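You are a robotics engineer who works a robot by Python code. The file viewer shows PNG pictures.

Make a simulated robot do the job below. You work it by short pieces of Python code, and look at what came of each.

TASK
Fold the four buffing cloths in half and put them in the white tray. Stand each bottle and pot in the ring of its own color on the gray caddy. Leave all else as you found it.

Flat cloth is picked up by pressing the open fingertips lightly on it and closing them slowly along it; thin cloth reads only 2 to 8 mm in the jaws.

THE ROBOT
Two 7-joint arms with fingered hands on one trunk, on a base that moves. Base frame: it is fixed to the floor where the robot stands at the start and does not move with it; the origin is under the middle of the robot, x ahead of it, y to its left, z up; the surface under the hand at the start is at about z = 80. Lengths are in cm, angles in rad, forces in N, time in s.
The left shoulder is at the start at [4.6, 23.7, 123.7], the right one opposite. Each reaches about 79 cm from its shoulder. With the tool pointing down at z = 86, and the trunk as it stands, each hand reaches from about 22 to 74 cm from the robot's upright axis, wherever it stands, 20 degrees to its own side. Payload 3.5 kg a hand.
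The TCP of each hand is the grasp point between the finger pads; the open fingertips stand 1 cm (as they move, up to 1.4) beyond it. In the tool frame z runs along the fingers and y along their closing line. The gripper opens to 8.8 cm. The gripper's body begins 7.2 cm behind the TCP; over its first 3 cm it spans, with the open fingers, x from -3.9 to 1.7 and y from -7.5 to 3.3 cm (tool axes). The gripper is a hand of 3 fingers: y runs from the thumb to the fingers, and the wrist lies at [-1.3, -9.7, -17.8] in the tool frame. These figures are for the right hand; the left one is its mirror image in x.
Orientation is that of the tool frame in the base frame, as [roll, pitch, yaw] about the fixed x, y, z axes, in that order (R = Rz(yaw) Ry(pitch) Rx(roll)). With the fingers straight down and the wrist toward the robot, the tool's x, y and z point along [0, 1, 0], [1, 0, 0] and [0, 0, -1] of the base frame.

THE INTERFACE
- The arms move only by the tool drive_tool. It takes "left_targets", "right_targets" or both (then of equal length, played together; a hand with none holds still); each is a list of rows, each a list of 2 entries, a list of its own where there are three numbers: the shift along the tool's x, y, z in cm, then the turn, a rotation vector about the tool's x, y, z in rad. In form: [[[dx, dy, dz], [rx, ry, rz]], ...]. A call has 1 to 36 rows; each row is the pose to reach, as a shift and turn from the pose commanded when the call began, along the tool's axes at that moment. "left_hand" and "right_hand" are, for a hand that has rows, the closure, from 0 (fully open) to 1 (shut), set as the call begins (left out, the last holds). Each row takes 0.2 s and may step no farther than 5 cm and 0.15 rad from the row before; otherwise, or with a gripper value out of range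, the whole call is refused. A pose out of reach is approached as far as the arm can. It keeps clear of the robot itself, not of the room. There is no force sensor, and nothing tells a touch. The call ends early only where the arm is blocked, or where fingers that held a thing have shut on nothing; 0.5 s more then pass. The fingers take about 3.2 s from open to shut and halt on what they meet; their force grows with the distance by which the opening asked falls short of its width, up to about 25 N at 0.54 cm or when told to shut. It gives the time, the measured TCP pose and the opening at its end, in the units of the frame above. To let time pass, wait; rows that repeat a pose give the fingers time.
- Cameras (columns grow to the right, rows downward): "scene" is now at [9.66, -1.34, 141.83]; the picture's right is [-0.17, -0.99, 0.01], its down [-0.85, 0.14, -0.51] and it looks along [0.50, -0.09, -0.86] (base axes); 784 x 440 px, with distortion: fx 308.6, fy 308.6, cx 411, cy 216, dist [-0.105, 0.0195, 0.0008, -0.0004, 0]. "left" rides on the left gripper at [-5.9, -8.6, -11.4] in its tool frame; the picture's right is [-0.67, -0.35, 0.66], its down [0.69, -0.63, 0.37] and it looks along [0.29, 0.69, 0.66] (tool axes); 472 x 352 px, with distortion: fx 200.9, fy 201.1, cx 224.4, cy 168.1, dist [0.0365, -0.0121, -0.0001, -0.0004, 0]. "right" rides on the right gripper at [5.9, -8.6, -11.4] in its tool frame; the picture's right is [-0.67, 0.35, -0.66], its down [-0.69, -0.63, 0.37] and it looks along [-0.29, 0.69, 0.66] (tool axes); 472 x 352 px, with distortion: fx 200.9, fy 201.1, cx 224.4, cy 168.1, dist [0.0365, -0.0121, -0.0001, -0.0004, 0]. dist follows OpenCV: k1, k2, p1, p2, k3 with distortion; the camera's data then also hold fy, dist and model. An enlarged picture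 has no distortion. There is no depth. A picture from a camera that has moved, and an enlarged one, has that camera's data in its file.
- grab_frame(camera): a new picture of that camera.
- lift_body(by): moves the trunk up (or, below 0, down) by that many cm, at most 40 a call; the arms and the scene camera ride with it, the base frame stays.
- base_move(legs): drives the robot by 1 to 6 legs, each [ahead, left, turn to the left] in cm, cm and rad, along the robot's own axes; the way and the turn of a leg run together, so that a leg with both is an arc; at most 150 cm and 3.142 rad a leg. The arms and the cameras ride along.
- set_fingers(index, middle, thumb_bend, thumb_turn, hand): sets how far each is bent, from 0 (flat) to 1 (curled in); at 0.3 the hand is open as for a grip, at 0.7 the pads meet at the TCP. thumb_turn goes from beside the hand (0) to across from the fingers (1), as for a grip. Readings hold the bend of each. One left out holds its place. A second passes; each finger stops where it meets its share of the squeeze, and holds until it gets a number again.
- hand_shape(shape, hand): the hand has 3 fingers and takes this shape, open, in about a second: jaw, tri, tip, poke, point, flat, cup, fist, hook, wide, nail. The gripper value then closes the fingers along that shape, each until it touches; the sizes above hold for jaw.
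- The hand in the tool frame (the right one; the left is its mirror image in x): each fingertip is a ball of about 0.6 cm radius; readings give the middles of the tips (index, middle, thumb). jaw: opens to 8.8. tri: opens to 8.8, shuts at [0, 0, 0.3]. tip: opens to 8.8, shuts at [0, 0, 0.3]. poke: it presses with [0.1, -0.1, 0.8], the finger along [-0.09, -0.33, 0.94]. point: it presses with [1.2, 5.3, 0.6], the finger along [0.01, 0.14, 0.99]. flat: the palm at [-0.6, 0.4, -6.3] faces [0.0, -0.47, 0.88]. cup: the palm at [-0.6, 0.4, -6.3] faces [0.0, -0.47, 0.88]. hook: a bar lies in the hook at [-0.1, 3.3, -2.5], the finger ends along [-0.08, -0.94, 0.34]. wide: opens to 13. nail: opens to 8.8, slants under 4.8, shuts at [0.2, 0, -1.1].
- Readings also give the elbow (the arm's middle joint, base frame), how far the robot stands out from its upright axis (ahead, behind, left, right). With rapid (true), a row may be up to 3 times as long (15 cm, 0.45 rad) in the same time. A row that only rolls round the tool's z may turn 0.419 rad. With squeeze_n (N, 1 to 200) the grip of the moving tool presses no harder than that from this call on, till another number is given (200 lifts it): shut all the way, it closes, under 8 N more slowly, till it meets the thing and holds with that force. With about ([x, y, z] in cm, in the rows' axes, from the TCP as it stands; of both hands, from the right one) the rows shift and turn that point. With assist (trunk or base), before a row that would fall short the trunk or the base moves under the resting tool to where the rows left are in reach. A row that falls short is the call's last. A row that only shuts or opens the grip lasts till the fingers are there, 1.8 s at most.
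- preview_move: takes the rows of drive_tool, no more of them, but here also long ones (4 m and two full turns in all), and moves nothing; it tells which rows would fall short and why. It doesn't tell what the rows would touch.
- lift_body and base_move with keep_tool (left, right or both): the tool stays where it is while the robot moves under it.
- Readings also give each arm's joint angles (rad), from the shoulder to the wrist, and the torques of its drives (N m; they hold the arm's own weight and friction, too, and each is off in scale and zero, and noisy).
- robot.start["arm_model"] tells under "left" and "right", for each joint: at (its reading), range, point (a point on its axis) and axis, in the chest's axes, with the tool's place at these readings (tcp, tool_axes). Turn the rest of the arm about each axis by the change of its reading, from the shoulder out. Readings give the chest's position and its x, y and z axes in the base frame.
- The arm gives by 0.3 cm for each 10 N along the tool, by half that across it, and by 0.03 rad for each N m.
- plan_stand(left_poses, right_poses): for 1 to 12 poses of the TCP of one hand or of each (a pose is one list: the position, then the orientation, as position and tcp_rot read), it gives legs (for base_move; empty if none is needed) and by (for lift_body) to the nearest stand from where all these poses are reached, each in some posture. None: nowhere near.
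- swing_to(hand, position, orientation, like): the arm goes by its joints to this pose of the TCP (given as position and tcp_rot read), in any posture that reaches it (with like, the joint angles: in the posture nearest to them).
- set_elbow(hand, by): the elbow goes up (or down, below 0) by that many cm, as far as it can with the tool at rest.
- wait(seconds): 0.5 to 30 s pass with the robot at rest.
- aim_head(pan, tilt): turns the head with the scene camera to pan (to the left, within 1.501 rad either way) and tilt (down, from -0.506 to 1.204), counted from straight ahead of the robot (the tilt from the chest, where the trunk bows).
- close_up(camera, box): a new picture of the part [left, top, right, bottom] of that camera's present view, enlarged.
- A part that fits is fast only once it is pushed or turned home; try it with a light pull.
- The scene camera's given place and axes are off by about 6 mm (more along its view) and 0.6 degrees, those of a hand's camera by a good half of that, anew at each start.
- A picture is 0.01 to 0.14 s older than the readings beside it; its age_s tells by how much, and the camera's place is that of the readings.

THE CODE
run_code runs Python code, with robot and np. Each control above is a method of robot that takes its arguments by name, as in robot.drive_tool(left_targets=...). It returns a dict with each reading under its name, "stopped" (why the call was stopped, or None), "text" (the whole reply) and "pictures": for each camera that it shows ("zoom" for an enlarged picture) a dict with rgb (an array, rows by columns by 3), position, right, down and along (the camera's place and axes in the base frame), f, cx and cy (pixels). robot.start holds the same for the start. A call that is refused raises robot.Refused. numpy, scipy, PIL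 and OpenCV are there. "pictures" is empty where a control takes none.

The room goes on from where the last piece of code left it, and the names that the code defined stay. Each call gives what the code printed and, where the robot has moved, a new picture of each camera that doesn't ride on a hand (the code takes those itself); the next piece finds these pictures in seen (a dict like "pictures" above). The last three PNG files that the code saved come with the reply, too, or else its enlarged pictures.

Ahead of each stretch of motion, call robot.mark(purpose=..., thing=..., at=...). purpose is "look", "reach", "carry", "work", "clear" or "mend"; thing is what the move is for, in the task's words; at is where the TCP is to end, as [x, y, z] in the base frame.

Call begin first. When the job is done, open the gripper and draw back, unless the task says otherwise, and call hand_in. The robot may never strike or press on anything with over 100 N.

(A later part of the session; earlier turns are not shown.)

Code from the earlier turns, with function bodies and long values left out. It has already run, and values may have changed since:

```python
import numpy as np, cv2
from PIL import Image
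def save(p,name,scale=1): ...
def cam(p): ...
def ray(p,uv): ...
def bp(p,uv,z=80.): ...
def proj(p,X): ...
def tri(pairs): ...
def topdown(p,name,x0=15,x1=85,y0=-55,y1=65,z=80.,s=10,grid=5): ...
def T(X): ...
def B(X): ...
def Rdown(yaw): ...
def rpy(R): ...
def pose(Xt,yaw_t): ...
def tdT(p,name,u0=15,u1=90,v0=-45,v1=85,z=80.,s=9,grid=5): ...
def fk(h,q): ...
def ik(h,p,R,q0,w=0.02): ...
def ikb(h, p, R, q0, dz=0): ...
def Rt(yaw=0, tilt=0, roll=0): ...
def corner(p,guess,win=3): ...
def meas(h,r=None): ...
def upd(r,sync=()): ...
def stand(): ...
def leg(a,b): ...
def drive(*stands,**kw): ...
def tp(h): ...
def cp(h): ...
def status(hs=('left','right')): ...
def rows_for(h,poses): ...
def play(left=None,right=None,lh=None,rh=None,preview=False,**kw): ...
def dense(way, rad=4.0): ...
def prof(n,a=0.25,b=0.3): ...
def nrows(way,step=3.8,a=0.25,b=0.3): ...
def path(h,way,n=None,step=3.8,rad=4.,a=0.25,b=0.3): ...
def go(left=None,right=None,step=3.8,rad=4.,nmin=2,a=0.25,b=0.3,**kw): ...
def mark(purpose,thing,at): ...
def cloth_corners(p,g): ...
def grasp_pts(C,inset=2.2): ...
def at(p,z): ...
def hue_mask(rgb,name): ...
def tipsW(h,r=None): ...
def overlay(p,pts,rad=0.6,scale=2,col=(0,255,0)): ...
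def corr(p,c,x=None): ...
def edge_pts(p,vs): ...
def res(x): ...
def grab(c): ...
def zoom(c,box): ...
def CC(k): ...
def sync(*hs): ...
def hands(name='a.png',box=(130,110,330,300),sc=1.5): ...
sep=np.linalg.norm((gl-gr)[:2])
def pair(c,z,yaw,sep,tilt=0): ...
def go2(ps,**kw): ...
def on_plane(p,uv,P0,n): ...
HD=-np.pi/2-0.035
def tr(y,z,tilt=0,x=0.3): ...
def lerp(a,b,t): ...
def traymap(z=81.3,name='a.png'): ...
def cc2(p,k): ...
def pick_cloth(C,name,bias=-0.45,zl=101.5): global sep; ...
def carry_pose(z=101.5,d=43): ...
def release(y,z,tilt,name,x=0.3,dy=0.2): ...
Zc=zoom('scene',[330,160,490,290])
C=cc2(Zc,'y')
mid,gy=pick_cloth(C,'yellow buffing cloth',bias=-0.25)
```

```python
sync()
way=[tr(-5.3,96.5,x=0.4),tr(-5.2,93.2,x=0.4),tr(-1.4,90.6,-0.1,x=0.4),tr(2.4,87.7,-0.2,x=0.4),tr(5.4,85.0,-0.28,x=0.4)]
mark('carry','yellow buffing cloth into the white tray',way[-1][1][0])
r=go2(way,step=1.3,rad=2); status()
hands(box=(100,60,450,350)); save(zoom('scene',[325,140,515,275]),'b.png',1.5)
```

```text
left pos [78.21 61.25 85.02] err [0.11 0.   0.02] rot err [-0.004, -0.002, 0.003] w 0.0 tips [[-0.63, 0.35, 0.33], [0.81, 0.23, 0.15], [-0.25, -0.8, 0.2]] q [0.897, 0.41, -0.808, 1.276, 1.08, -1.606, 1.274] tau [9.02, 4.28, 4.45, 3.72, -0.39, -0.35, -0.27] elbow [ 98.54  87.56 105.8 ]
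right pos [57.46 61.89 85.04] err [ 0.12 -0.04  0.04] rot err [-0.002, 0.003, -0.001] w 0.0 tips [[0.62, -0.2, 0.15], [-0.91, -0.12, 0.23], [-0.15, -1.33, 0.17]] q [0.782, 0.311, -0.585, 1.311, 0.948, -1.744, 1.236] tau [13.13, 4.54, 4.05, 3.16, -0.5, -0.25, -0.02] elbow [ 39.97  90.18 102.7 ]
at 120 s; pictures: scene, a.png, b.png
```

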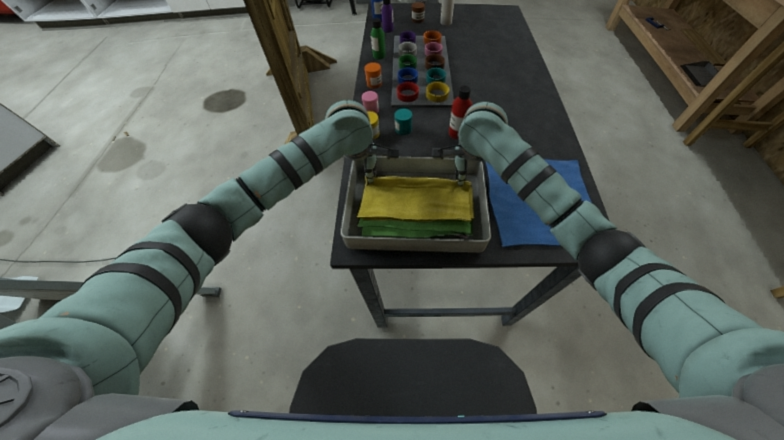

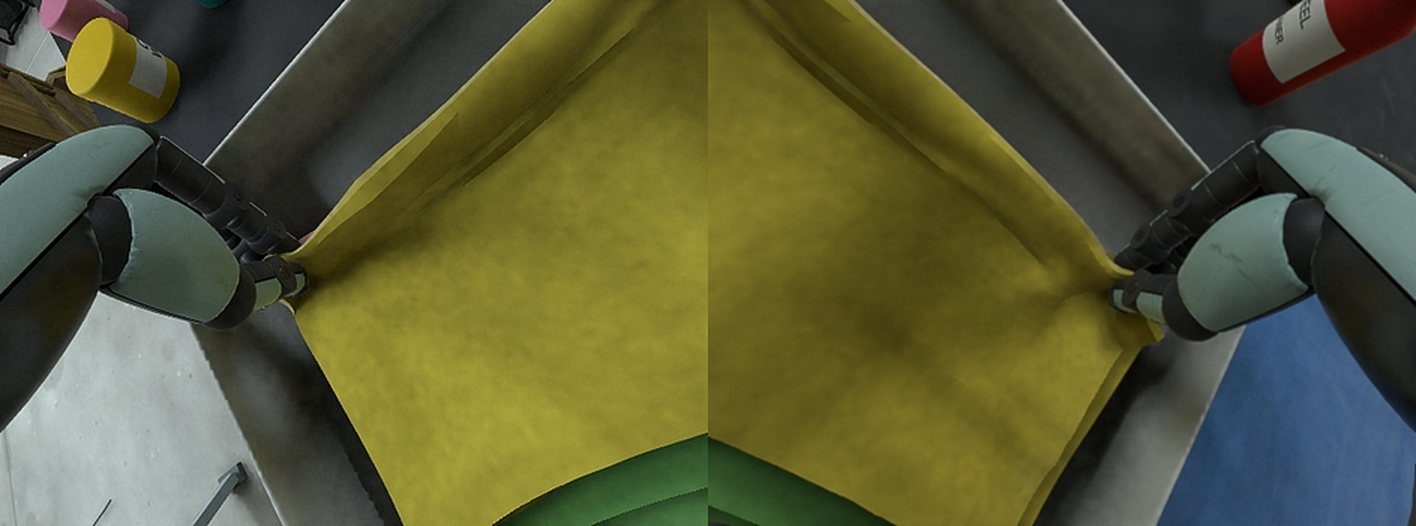

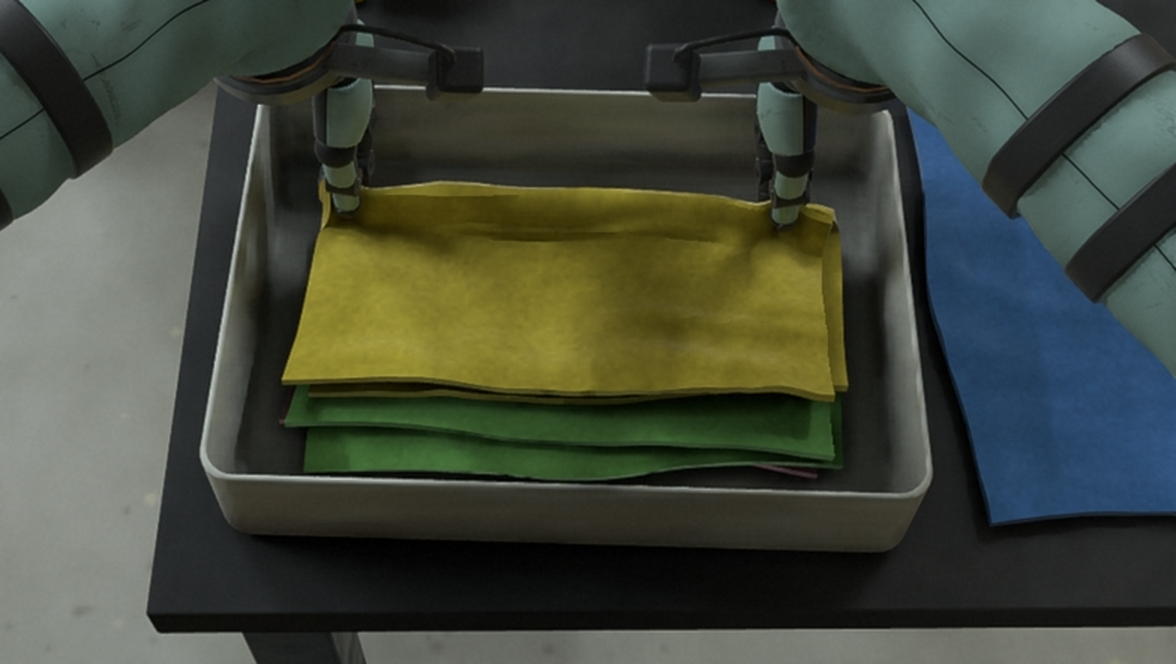

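```python
release(5.4,85.0,-0.28,'yellow buffing cloth',x=0.4,dy=0.1)
Zs,Lq,Rq=traymap(82.7); save(Zs,'b.png',1.5); save(zoom('scene',[340,160,400,235]),'c.png')
```

```text
left pos [78.2  61.12 85.46] err [ 0.1  -0.03 -0.04] rot err [-0.004, -0.003, 0.003] w 2.83 tips [[-0.49, 2.09, 0.34], [0.93, 2.05, 0.31], [-0.07, -2.1, 0.16]] q [0.902, 0.412, -0.805, 1.279, 1.091, -1.62, 1.276] tau [9.06, 3.88, 4.86, 4.43, 0.01, -0.03, -0.15] elbow [ 98.6   87.37 106.  ]
right pos [57.42 61.86 85.52] err [0.08 0.03 0.02] rot err [-0.002, 0.005, 0.0] w 2.86 tips [[0.54, 1.98, 0.38], [-0.8, 1.95, 0.33], [0.02, -2.1, 0.31]] q [0.785, 0.312, -0.578, 1.321, 0.958, -1.763, 1.243] tau [13.81, 2.5, 3.67, 3.63, -0.09, 0.14, 0.06] elbow [ 40.    90.08 102.8 ]
left pos [78.35 66.63 96.01] err [ 0.17 -0.01  0.01] rot err [-0.004, 0.0, 0.004] w 2.83 tips [[-0.49, 2.09, 0.34], [0.93, 2.05, 0.31], [-0.07, -2.1, 0.16]] q [0.803, 0.579, -0.756, 1.929, 1.051, -1.95, 1.655] tau [8.03, 2.96, 5.39, 4.03, -0.09, -0.14, -0.16] elbow [104.14  89.81 105.7 ]
right pos [57.53 67.36 96.  ] err [0.1  0.03 0.  ] rot err [-0.002, -0.002, 0.0] w 2.86 tips [[0.54, 1.98, 0.38], [-0.8, 1.95, 0.33], [0.02, -2.1, 0.31]] q [0.646, 0.394, -0.543, 1.948, 0.944, -2.115, 1.541] tau [10.93, 1.8, 4.28, 3.18, -0.17, 0.04, 0.1] elbow [ 36.64  93.38 100.8 ]
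at 125 s; pictures: scene, a.png, b.png, c.png
```

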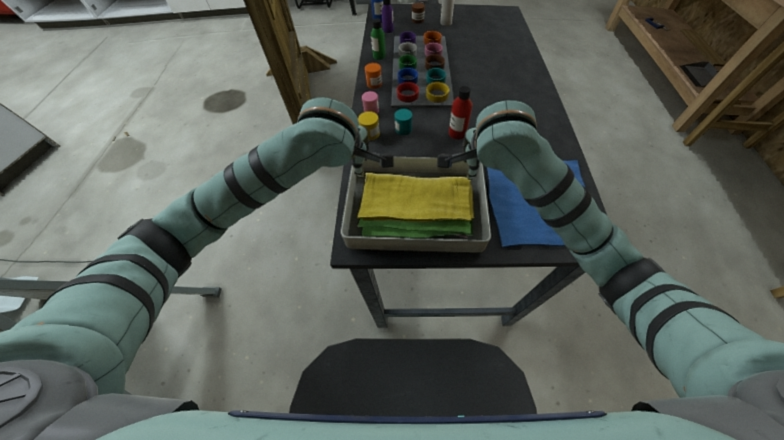

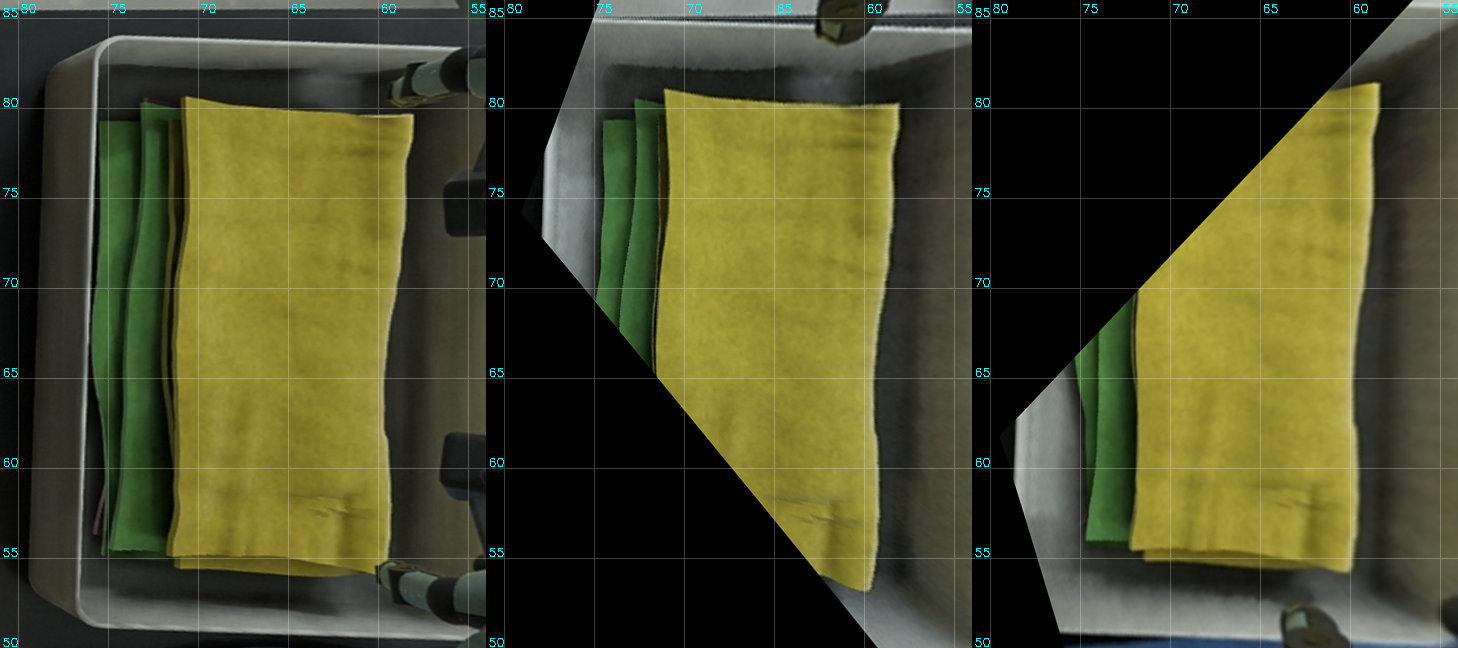

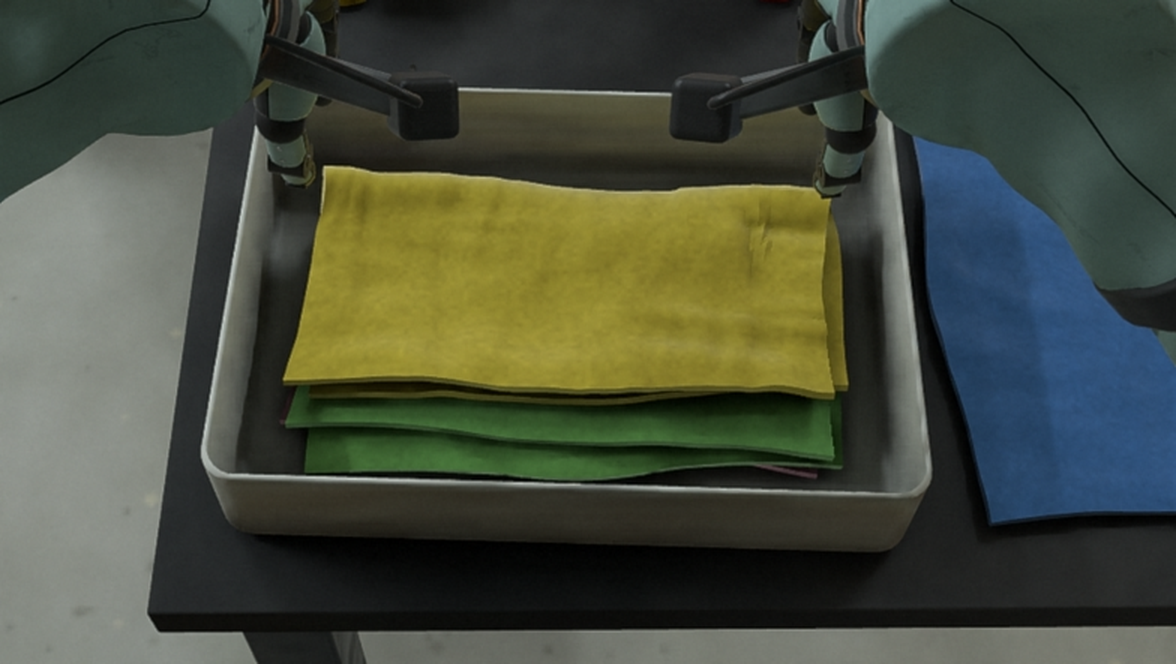

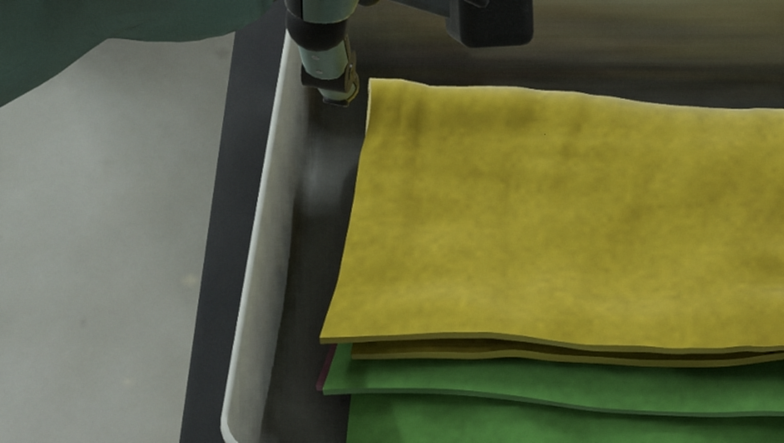

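```python
mark('reach','blue buffing cloth',[36,55,81])
drive([22,111,-np.pi/2],[-10,78,0],[-8.5,66,0]); status()
Zc=zoom('scene',[330,160,490,290]); save(Zc,'a.png',1.5)
print(cc2(Zc,'b')); print(CC('b'))
save(zoom('scene',[340,65,480,180]),'c.png',1.5)
```

```text
legs [[5.37, -46.8, 0.01], [0.79, -51.05, 1.57], [1.5, -12.0, 0.0]] stand [-9.22 66.64 -0.02] took 8.0
left pos [40.32 74.97 96.  ] err [0. 0. 0.] rot err [0.0, 0.0, 0.0] w 2.83 tips [[-0.49, 2.09, 0.34], [0.93, 2.05, 0.31], [-0.07, -2.1, 0.16]] q [0.803, 0.579, -0.757, 1.927, 1.052, -1.951, 1.655] tau [7.41, 3.92, 5.52, 4.34, -0.14, -0.1, -0.12] elbow [ 17.7  101.19 105.8 ]
right pos [39.19 54.19 96.03] err [0. 0. 0.] rot err [0.0, 0.0, 0.0] w 2.86 tips [[0.54, 1.98, 0.38], [-0.8, 1.95, 0.33], [0.02, -2.1, 0.31]] q [0.646, 0.393, -0.541, 1.948, 0.948, -2.119, 1.541] tau [11.21, 1.83, 4.01, 3.17, -0.24, 0.04, 0.12] elbow [ 12.72  33.91 100.8 ]
[[49.31 77.54 80.75]
 [49.14 52.44 80.75]
 [23.92 53.3  80.75]
 [23.81 77.5  80.75]]
[[48.85 78.02 80.68]
 [49.1  52.57 80.74]
 [23.91 52.91 80.71]
 [23.8  77.5  80.77]]
at 133 s; pictures: scene, a.png, c.png
```

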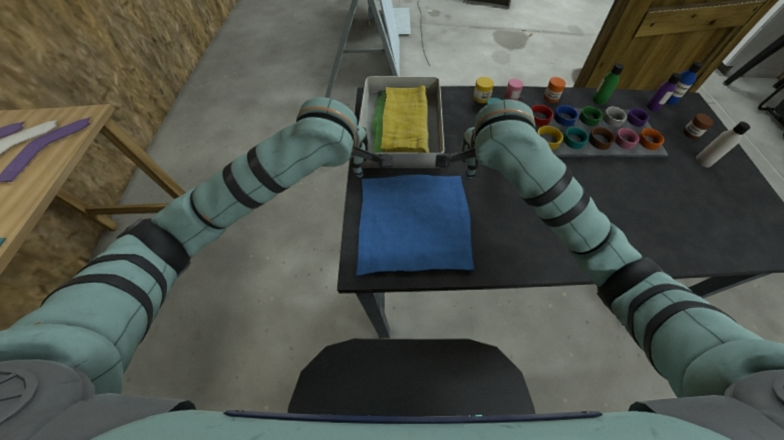

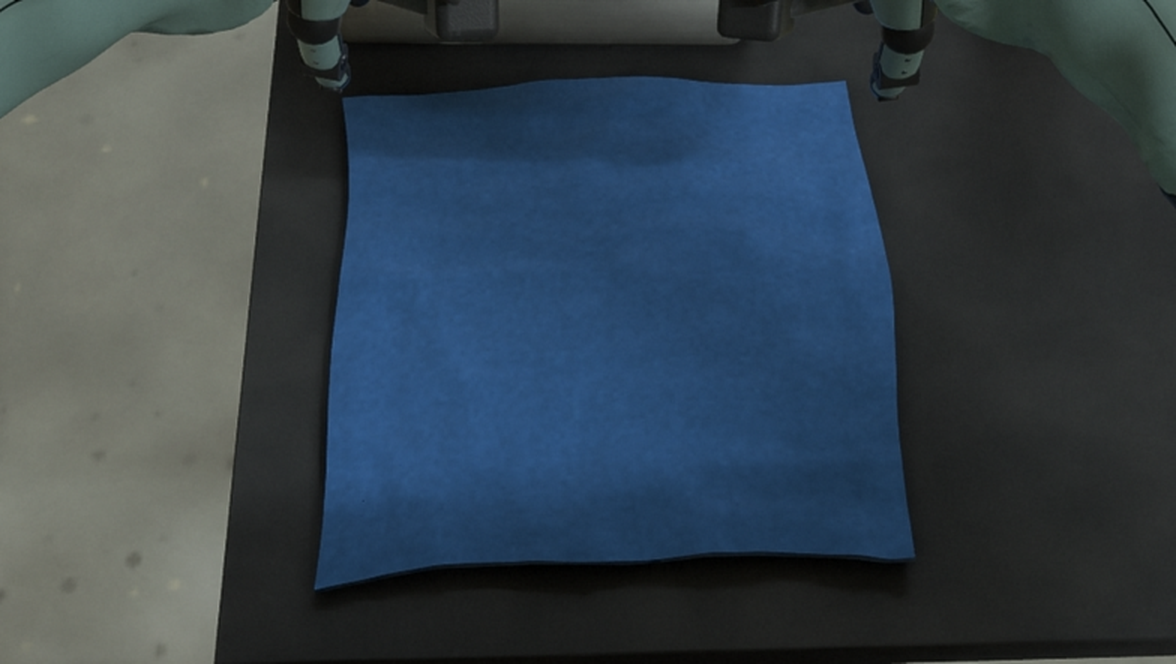

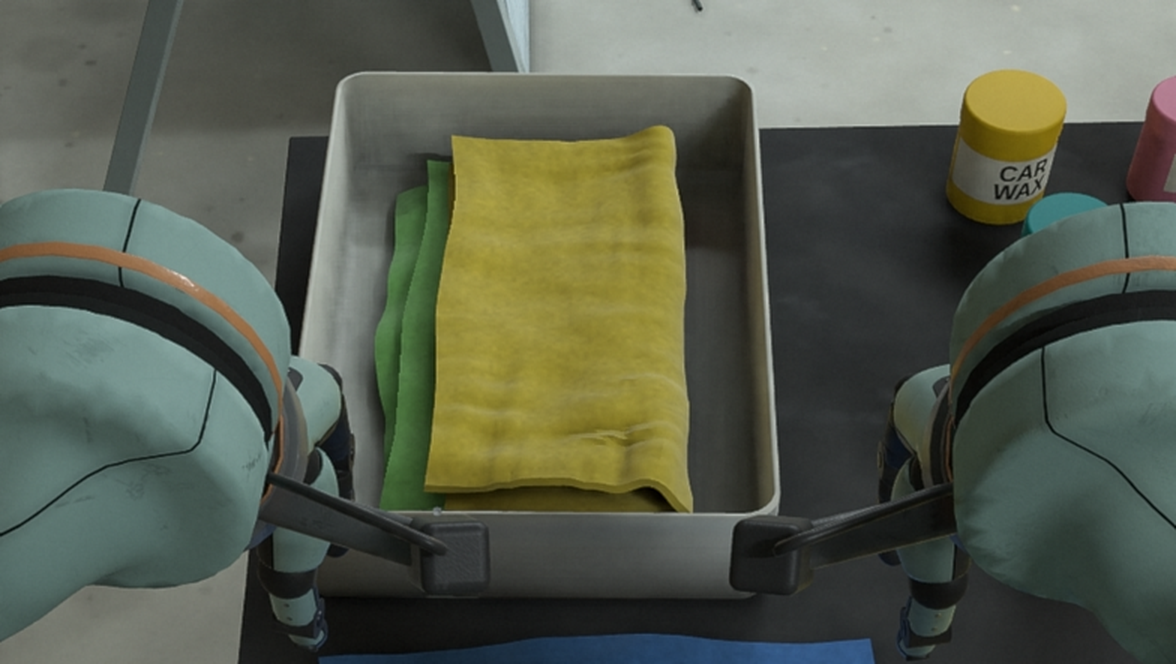

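```python
ZBl=Zc
C=T(bp(Zc,(np.array([(343,97),(846,81),(914,556),(316,588)])+0.5)/1.5-0.5,80.75)); print(C)
C[[0,3],0]+=0.15; C[[1,2],0]-=0.1
mid,gy=pick_cloth(C,'blue buffing cloth',bias=-0.25)
save(zoom('scene',[330,160,490,290]),'b.png')
```

```text
[[48.66 77.43 80.75]
 [49.1  52.39 80.75]
 [24.06 52.23 80.75]
 [23.25 77.07 80.75]]
grasp [35.89 75.05 80.75] [36.2  54.51 80.75] 0.01509070617433079 20.543061636070046
left pos [35.84 75.15 81.23] err [-0.05  0.11  0.18] rot err [0.002, -0.002, -0.004] w 5.22 tips [[-0.52, 3.19, 0.39], [0.94, 3.2, 0.39], [0.0, -3.25, 0.18]] q [0.586, 0.539, -0.981, 1.789, 0.602, -1.6, 1.686] tau [4.91, 2.53, 2.77, 3.38, 0.52, -0.06, -0.18] elbow [ 12.21 101.46 100.6 ]
right pos [36.18 54.62 81.22] err [-0.02  0.11  0.17] rot err [-0.003, 0.0, -0.004] w 5.28 tips [[0.48, 3.23, 0.3], [-0.89, 3.13, 0.3], [-0.08, -3.33, 0.34]] q [0.473, 0.463, -0.796, 1.765, 0.55, -1.534, 1.395] tau [8.26, 1.65, 2.89, 2.42, 0.24, 0.11, 0.03] elbow [ 7.54 31.67 98.2 ]
left pos [35.95 75.18 81.34] err [0.06 0.13 0.31] rot err [0.0, -0.002, -0.004] w 0.0 tips [[-0.53, 0.18, 0.33], [0.7, 0.29, 0.25], [-0.2, -0.95, 0.14]] q [0.588, 0.539, -0.977, 1.791, 0.606, -1.604, 1.686] tau [3.66, 2.55, 1.31, 3.16, 0.97, -0.07, -0.19] elbow [ 12.21 101.46 100.6 ]
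right pos [36.26 54.65 81.18] err [0.06 0.15 0.15] rot err [-0.002, -0.004, 0.005] w 0.68 tips [[0.1, 0.99, 0.2], [-0.96, 1.02, 0.26], [-0.03, -0.55, 0.21]] q [0.473, 0.468, -0.799, 1.765, 0.546, -1.52, 1.388] tau [7.89, 2.8, 3.17, 2.6, 0.08, -0.17, 0.02] elbow [ 7.6  31.48 98.3 ]
at 141 s; pictures: scene, a.png, b.png
```

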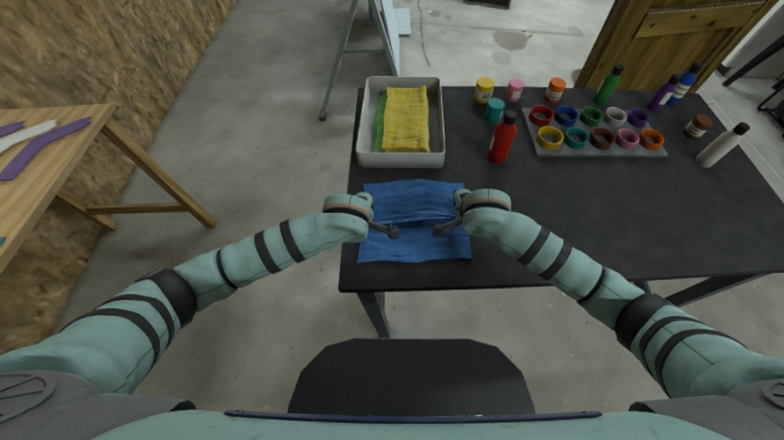

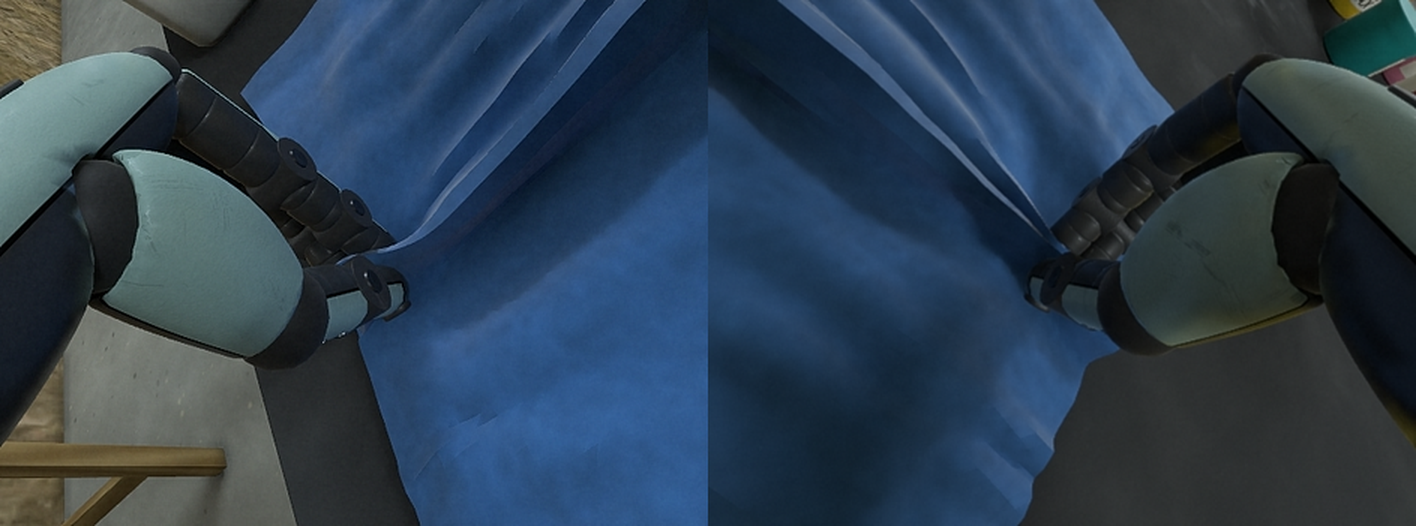

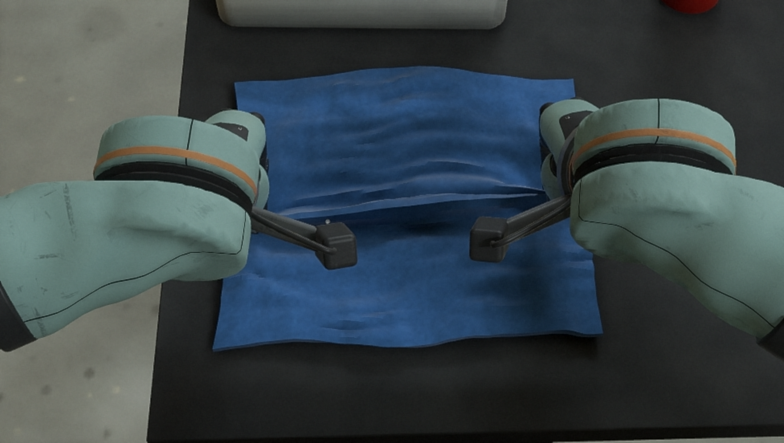

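```python
ZBb=[zoom('scene',b) for b in ([455,65,585,175],[510,55,680,170])]
mark('work','blue buffing cloth',pair(mid,101.5,gy,sep)[1][0])
r=go2([pair(mid,91,gy,sep),carry_pose(d=45)],step=2.0,a=0.4); status()
hands(box=(100,60,450,350)); save(zoom('scene',[300,110,520,290]),'b.png')
```

```text
left pos [ 35.96  75.94 101.51] err [-0.04  0.07  0.01] rot err [0.003, 0.002, 0.005] w 0.0 tips [[-0.53, 0.18, 0.33], [0.7, 0.29, 0.25], [-0.2, -0.95, 0.14]] q [0.798, 0.564, -0.642, 2.147, 1.339, -2.379, 1.932] tau [7.11, 4.25, 4.93, 3.37, -0.25, -0.3, -0.15] elbow [ 17.73 101.09 105.6 ]
right pos [ 35.57  55.46 101.53] err [0.04 0.13 0.03] rot err [0.002, 0.0, 0.001] w 0.67 tips [[0.1, 0.99, 0.2], [-0.96, 1.02, 0.26], [-0.12, -0.42, 0.23]] q [0.653, 0.269, -0.436, 2.121, 1.194, -2.566, 1.73] tau [11.22, 1.51, 3.35, 2.58, -0.4, -0.18, 0.04] elbow [ 13.08  37.35 100.  ]
at 145 s; pictures: scene, a.png, b.png
```

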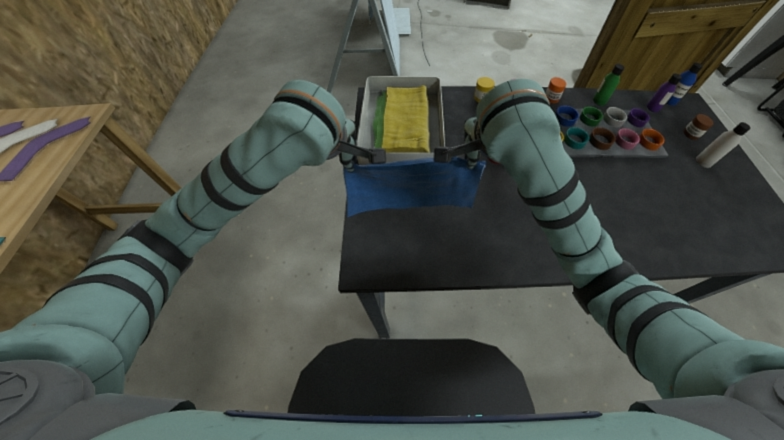

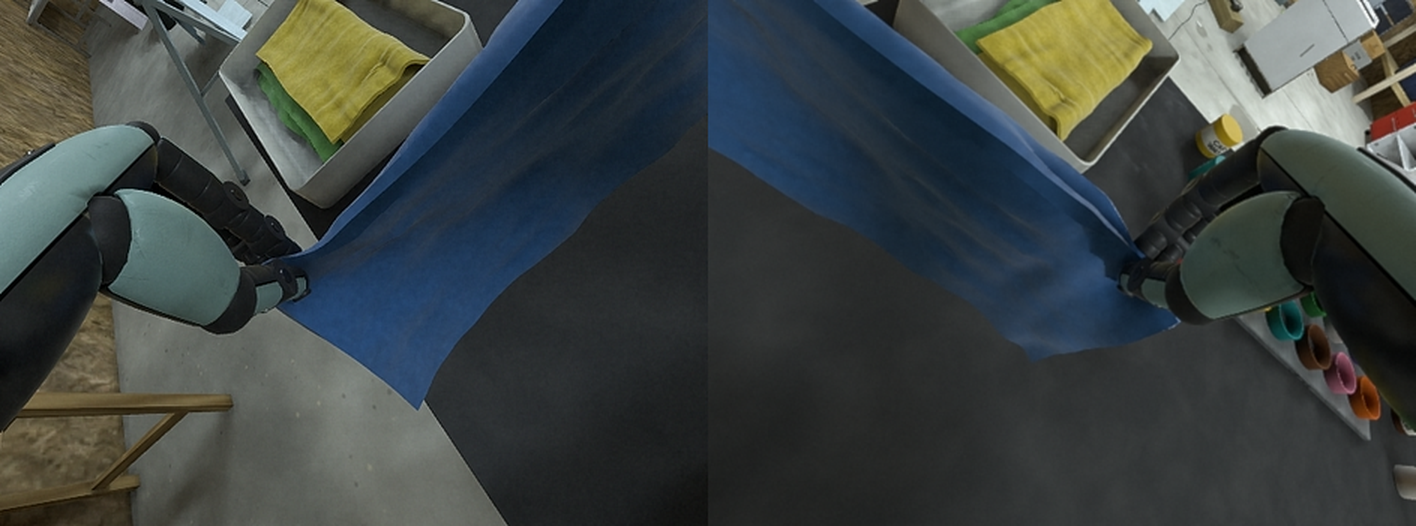

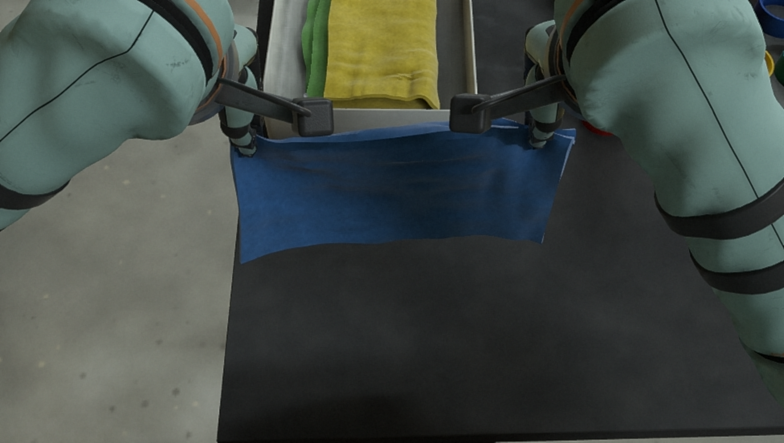

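```python
mark('carry','blue buffing cloth to the white tray',[57.5,69,101.5])
drive([-10,78,0],[22,110,-np.pi/2],[68.5,112,HD]); status()
hands('a.png',box=(100,60,450,350)); save(zoom('scene',[325,140,515,275]),'b.png',1.5)
```

```text
legs [[-0.91, 11.33, 0.02], [0.0, 50.27, -1.57], [-2.81, 46.46, -0.03]] stand [ 68.25 110.8   -1.62] took 8.2
left pos [ 76.49  65.03 101.51] err [0. 0. 0.] rot err [0.0, 0.0, 0.0] w 0.0 tips [[-0.54, 0.27, 0.44], [0.66, 0.06, 0.03], [-0.4, -0.95, 0.24]] q [0.792, 0.565, -0.639, 2.147, 1.332, -2.363, 1.913] tau [6.58, 4.79, 5.44, 3.77, -0.4, -0.38, -0.23] elbow [102.47  82.66 105.6 ]
right pos [ 56.04  66.08 101.48] err [0. 0. 0.] rot err [0.0, 0.0, 0.0] w 0.6 tips [[0.17, 0.82, 0.24], [-0.79, 1.01, 0.3], [-0.53, -0.44, 0.11]] q [0.653, 0.267, -0.438, 2.121, 1.194, -2.564, 1.73] tau [11.24, 1.4, 3.39, 2.33, -0.51, -0.34, 0.08] elbow [ 38.82  89.12 100.  ]
at 153 s; pictures: scene, a.png, b.png
```

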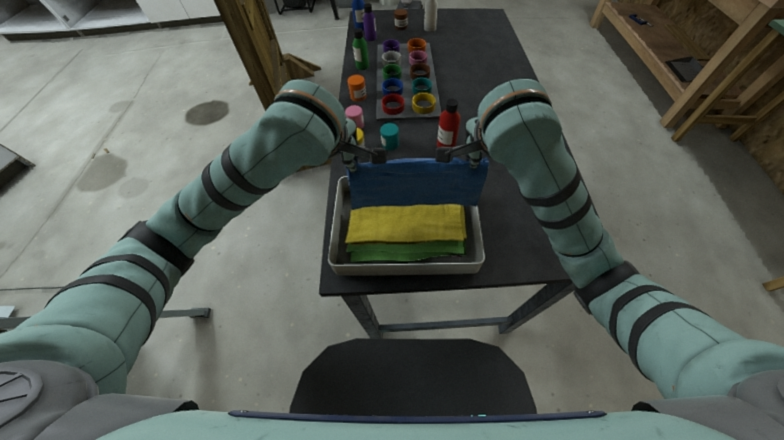

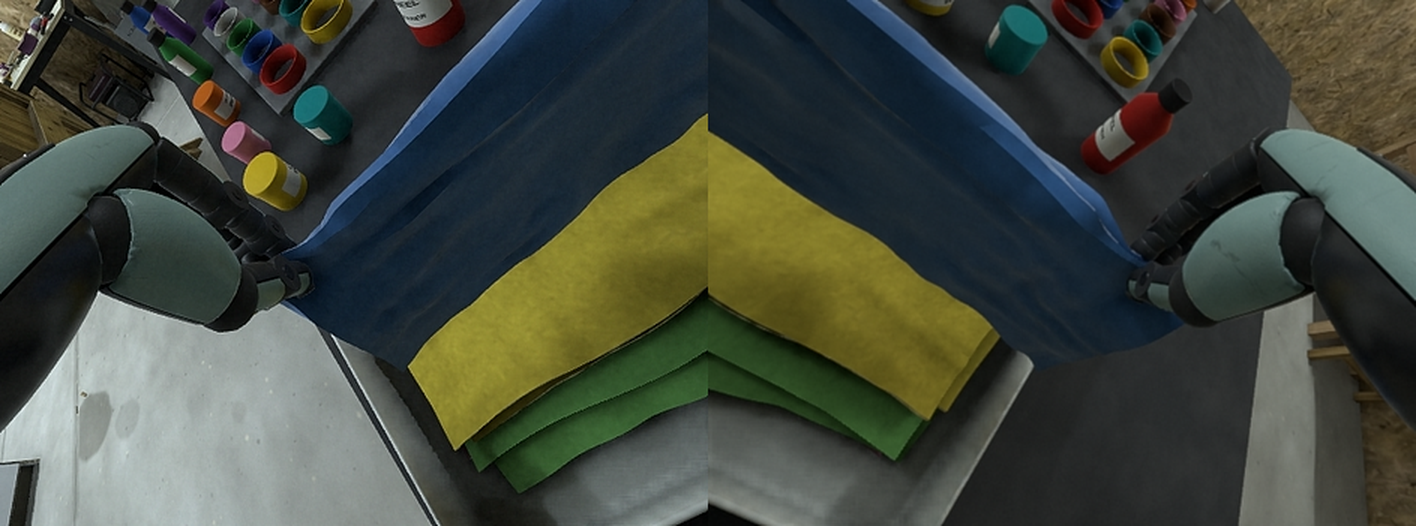

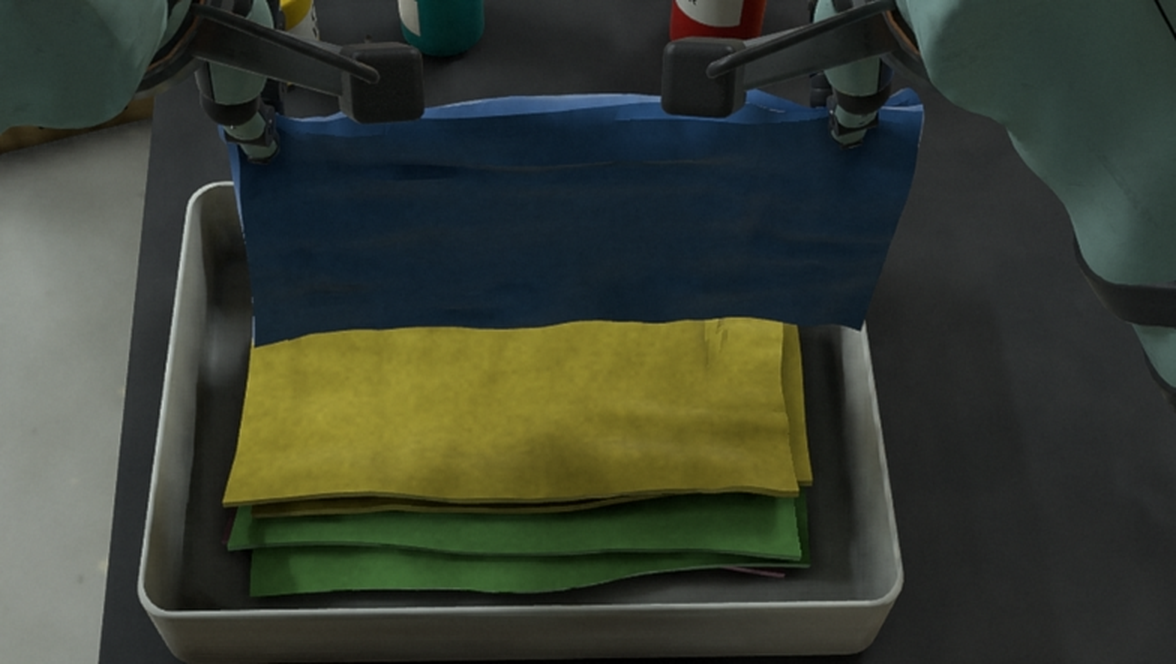

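```python
sync()
way=[tr(-7.2,97,x=0.5),tr(-7.2,92.6,x=0.5),tr(-3.8,90.3,-0.1,x=0.5),tr(-0.4,87.8,-0.2,x=0.5),tr(2.5,85.4,-0.28,x=0.5)]
mark('carry','blue buffing cloth into the white tray',way[-1][1][0])
r=go2(way,step=1.3,rad=2); status()
hands(box=(100,60,450,350)); save(zoom('scene',[315,150,505,285]),'b.png',1.5)
```

```text
left pos [78.35 64.13 85.39] err [ 0.17 -0.01 -0.01] rot err [-0.004, 0.0, 0.002] w 0.0 tips [[-0.54, 0.23, 0.37], [0.66, 0.06, 0.03], [-0.4, -0.95, 0.24]] q [0.688, 0.572, -0.81, 1.744, 1.112, -1.829, 1.567] tau [6.83, 4.53, 5.04, 4.63, -0.23, -0.3, -0.15] elbow [103.17  85.26 103.1 ]
right pos [57.91 64.85 85.46] err [0.26 0.02 0.06] rot err [-0.002, -0.002, 0.001] w 0.6 tips [[0.25, 0.68, 0.09], [-0.79, 1.01, 0.3], [-0.53, -0.44, 0.11]] q [0.651, 0.36, -0.695, 1.66, 1.018, -1.934, 1.473] tau [11.72, 2.85, 4.53, 3.38, -0.41, -0.16, 0.07] elbow [ 36.62  89.52 100.3 ]
at 159 s; pictures: scene, a.png, b.png
```

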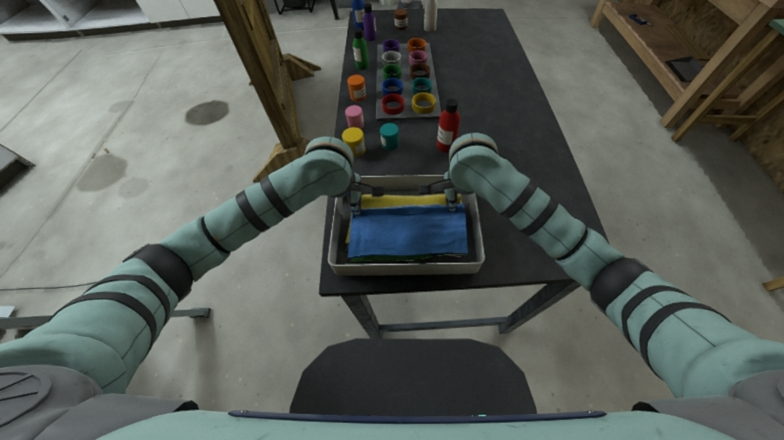

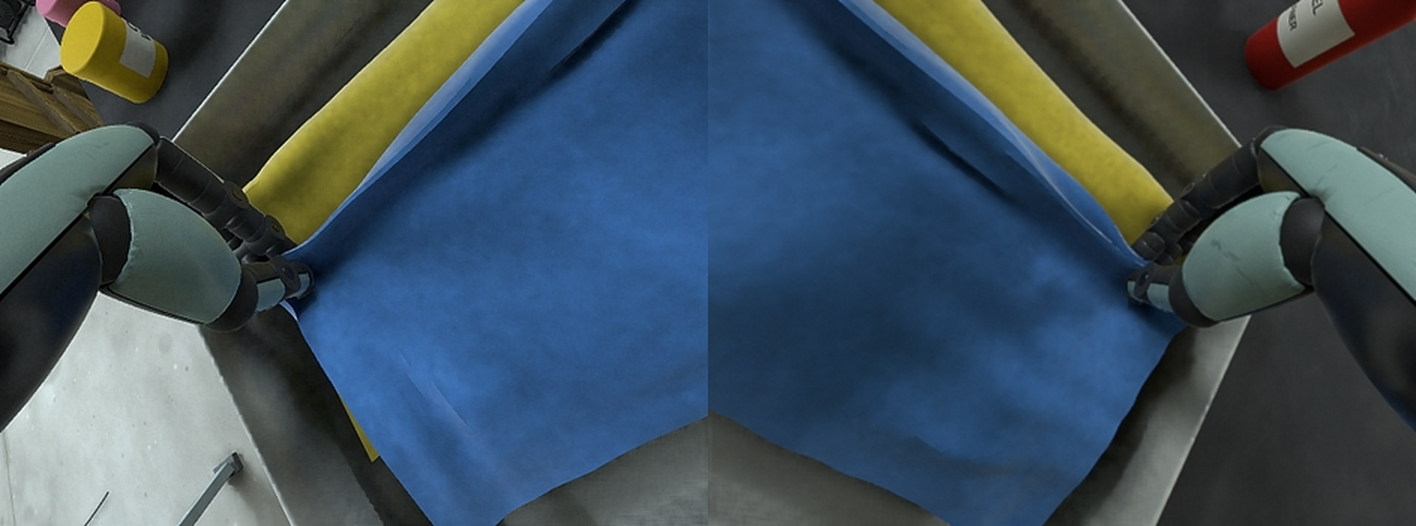

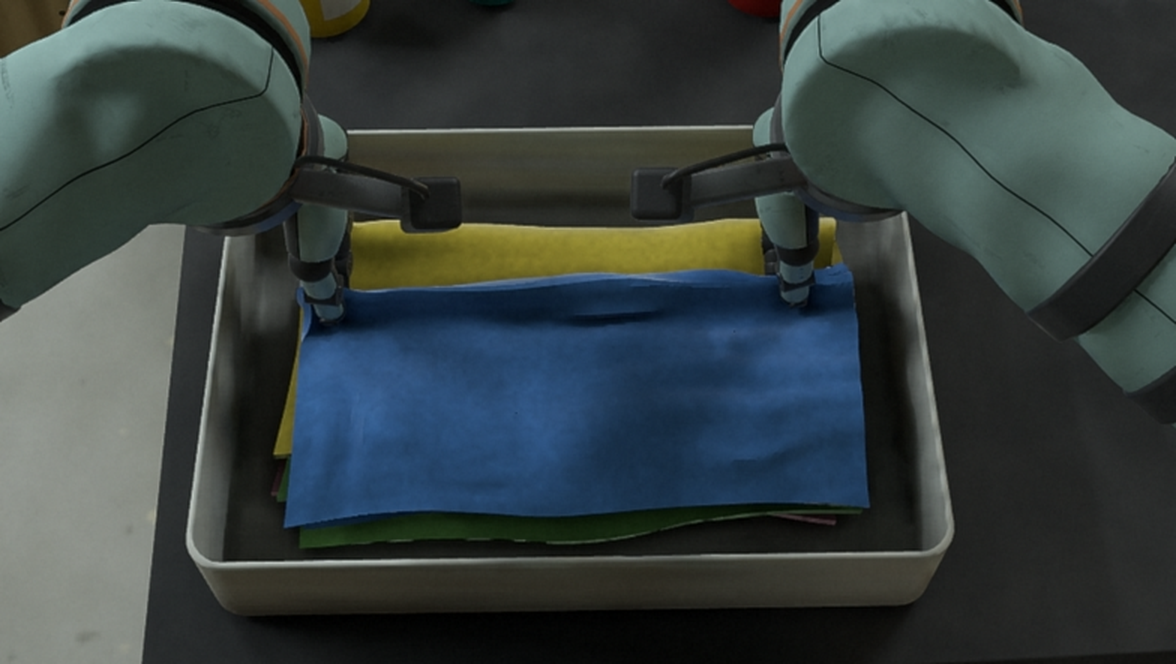

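```python
release(2.5,85.4,-0.28,'blue buffing cloth',x=0.5,dy=0.1)
Zs,Lq,Rq=traymap(83.3); save(zoom('scene',[315,150,505,285]),'b.png',1.5)
Image.fromarray(np.hstack([zoom('scene',[335,190,400,270])['rgb'][:,150:-150],zoom('scene',[425,190,490,270])['rgb'][:,150:-150]])).resize((1452,664)).save('c.png')
```

```text
left pos [78.38 64.07 85.88] err [ 0.2   0.02 -0.02] rot err [-0.004, 0.0, 0.0] w 2.88 tips [[-0.53, 1.98, 0.3], [0.84, 2.01, 0.29], [0.02, -2.15, 0.37]] q [0.693, 0.576, -0.803, 1.752, 1.127, -1.843, 1.574] tau [7.12, 3.85, 5.08, 4.59, 0.0, -0.1, -0.15] elbow [103.32  85.1  103.3 ]
right pos [57.85 64.75 85.91] err [0.2  0.03 0.01] rot err [-0.002, 0.0, 0.0] w 2.82 tips [[0.5, 2.01, 0.31], [-0.9, 2.08, 0.27], [0.0, -2.07, 0.15]] q [0.656, 0.36, -0.689, 1.667, 1.03, -1.953, 1.48] tau [12.06, 1.23, 4.4, 3.59, -0.04, 0.02, 0.1] elbow [ 36.68  89.32 100.4 ]
left pos [78.26 66.63 95.99] err [ 0.19 -0.02 -0.01] rot err [0.0, 0.002, 0.0] w 2.88 tips [[-0.53, 1.98, 0.3], [0.84, 2.01, 0.29], [0.02, -2.15, 0.37]] q [0.696, 0.665, -0.766, 2.176, 1.119, -2.128, 1.868] tau [6.72, 3.34, 5.06, 3.73, -0.12, -0.21, -0.15] elbow [105.67  85.26 104.8 ]
right pos [57.76 67.35 96.06] err [0.22 0.02 0.06] rot err [0.002, -0.0, 0.002] w 2.82 tips [[0.5, 2.01, 0.31], [-0.9, 2.08, 0.27], [0.0, -2.07, 0.15]] q [0.625, 0.412, -0.66, 2.103, 1.021, -2.246, 1.717] tau [10.61, 1.28, 4.17, 2.5, -0.16, -0.04, 0.11] elbow [ 34.97  90.18 100.4 ]
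at 163 s; pictures: scene, a.png, b.png, c.png
```

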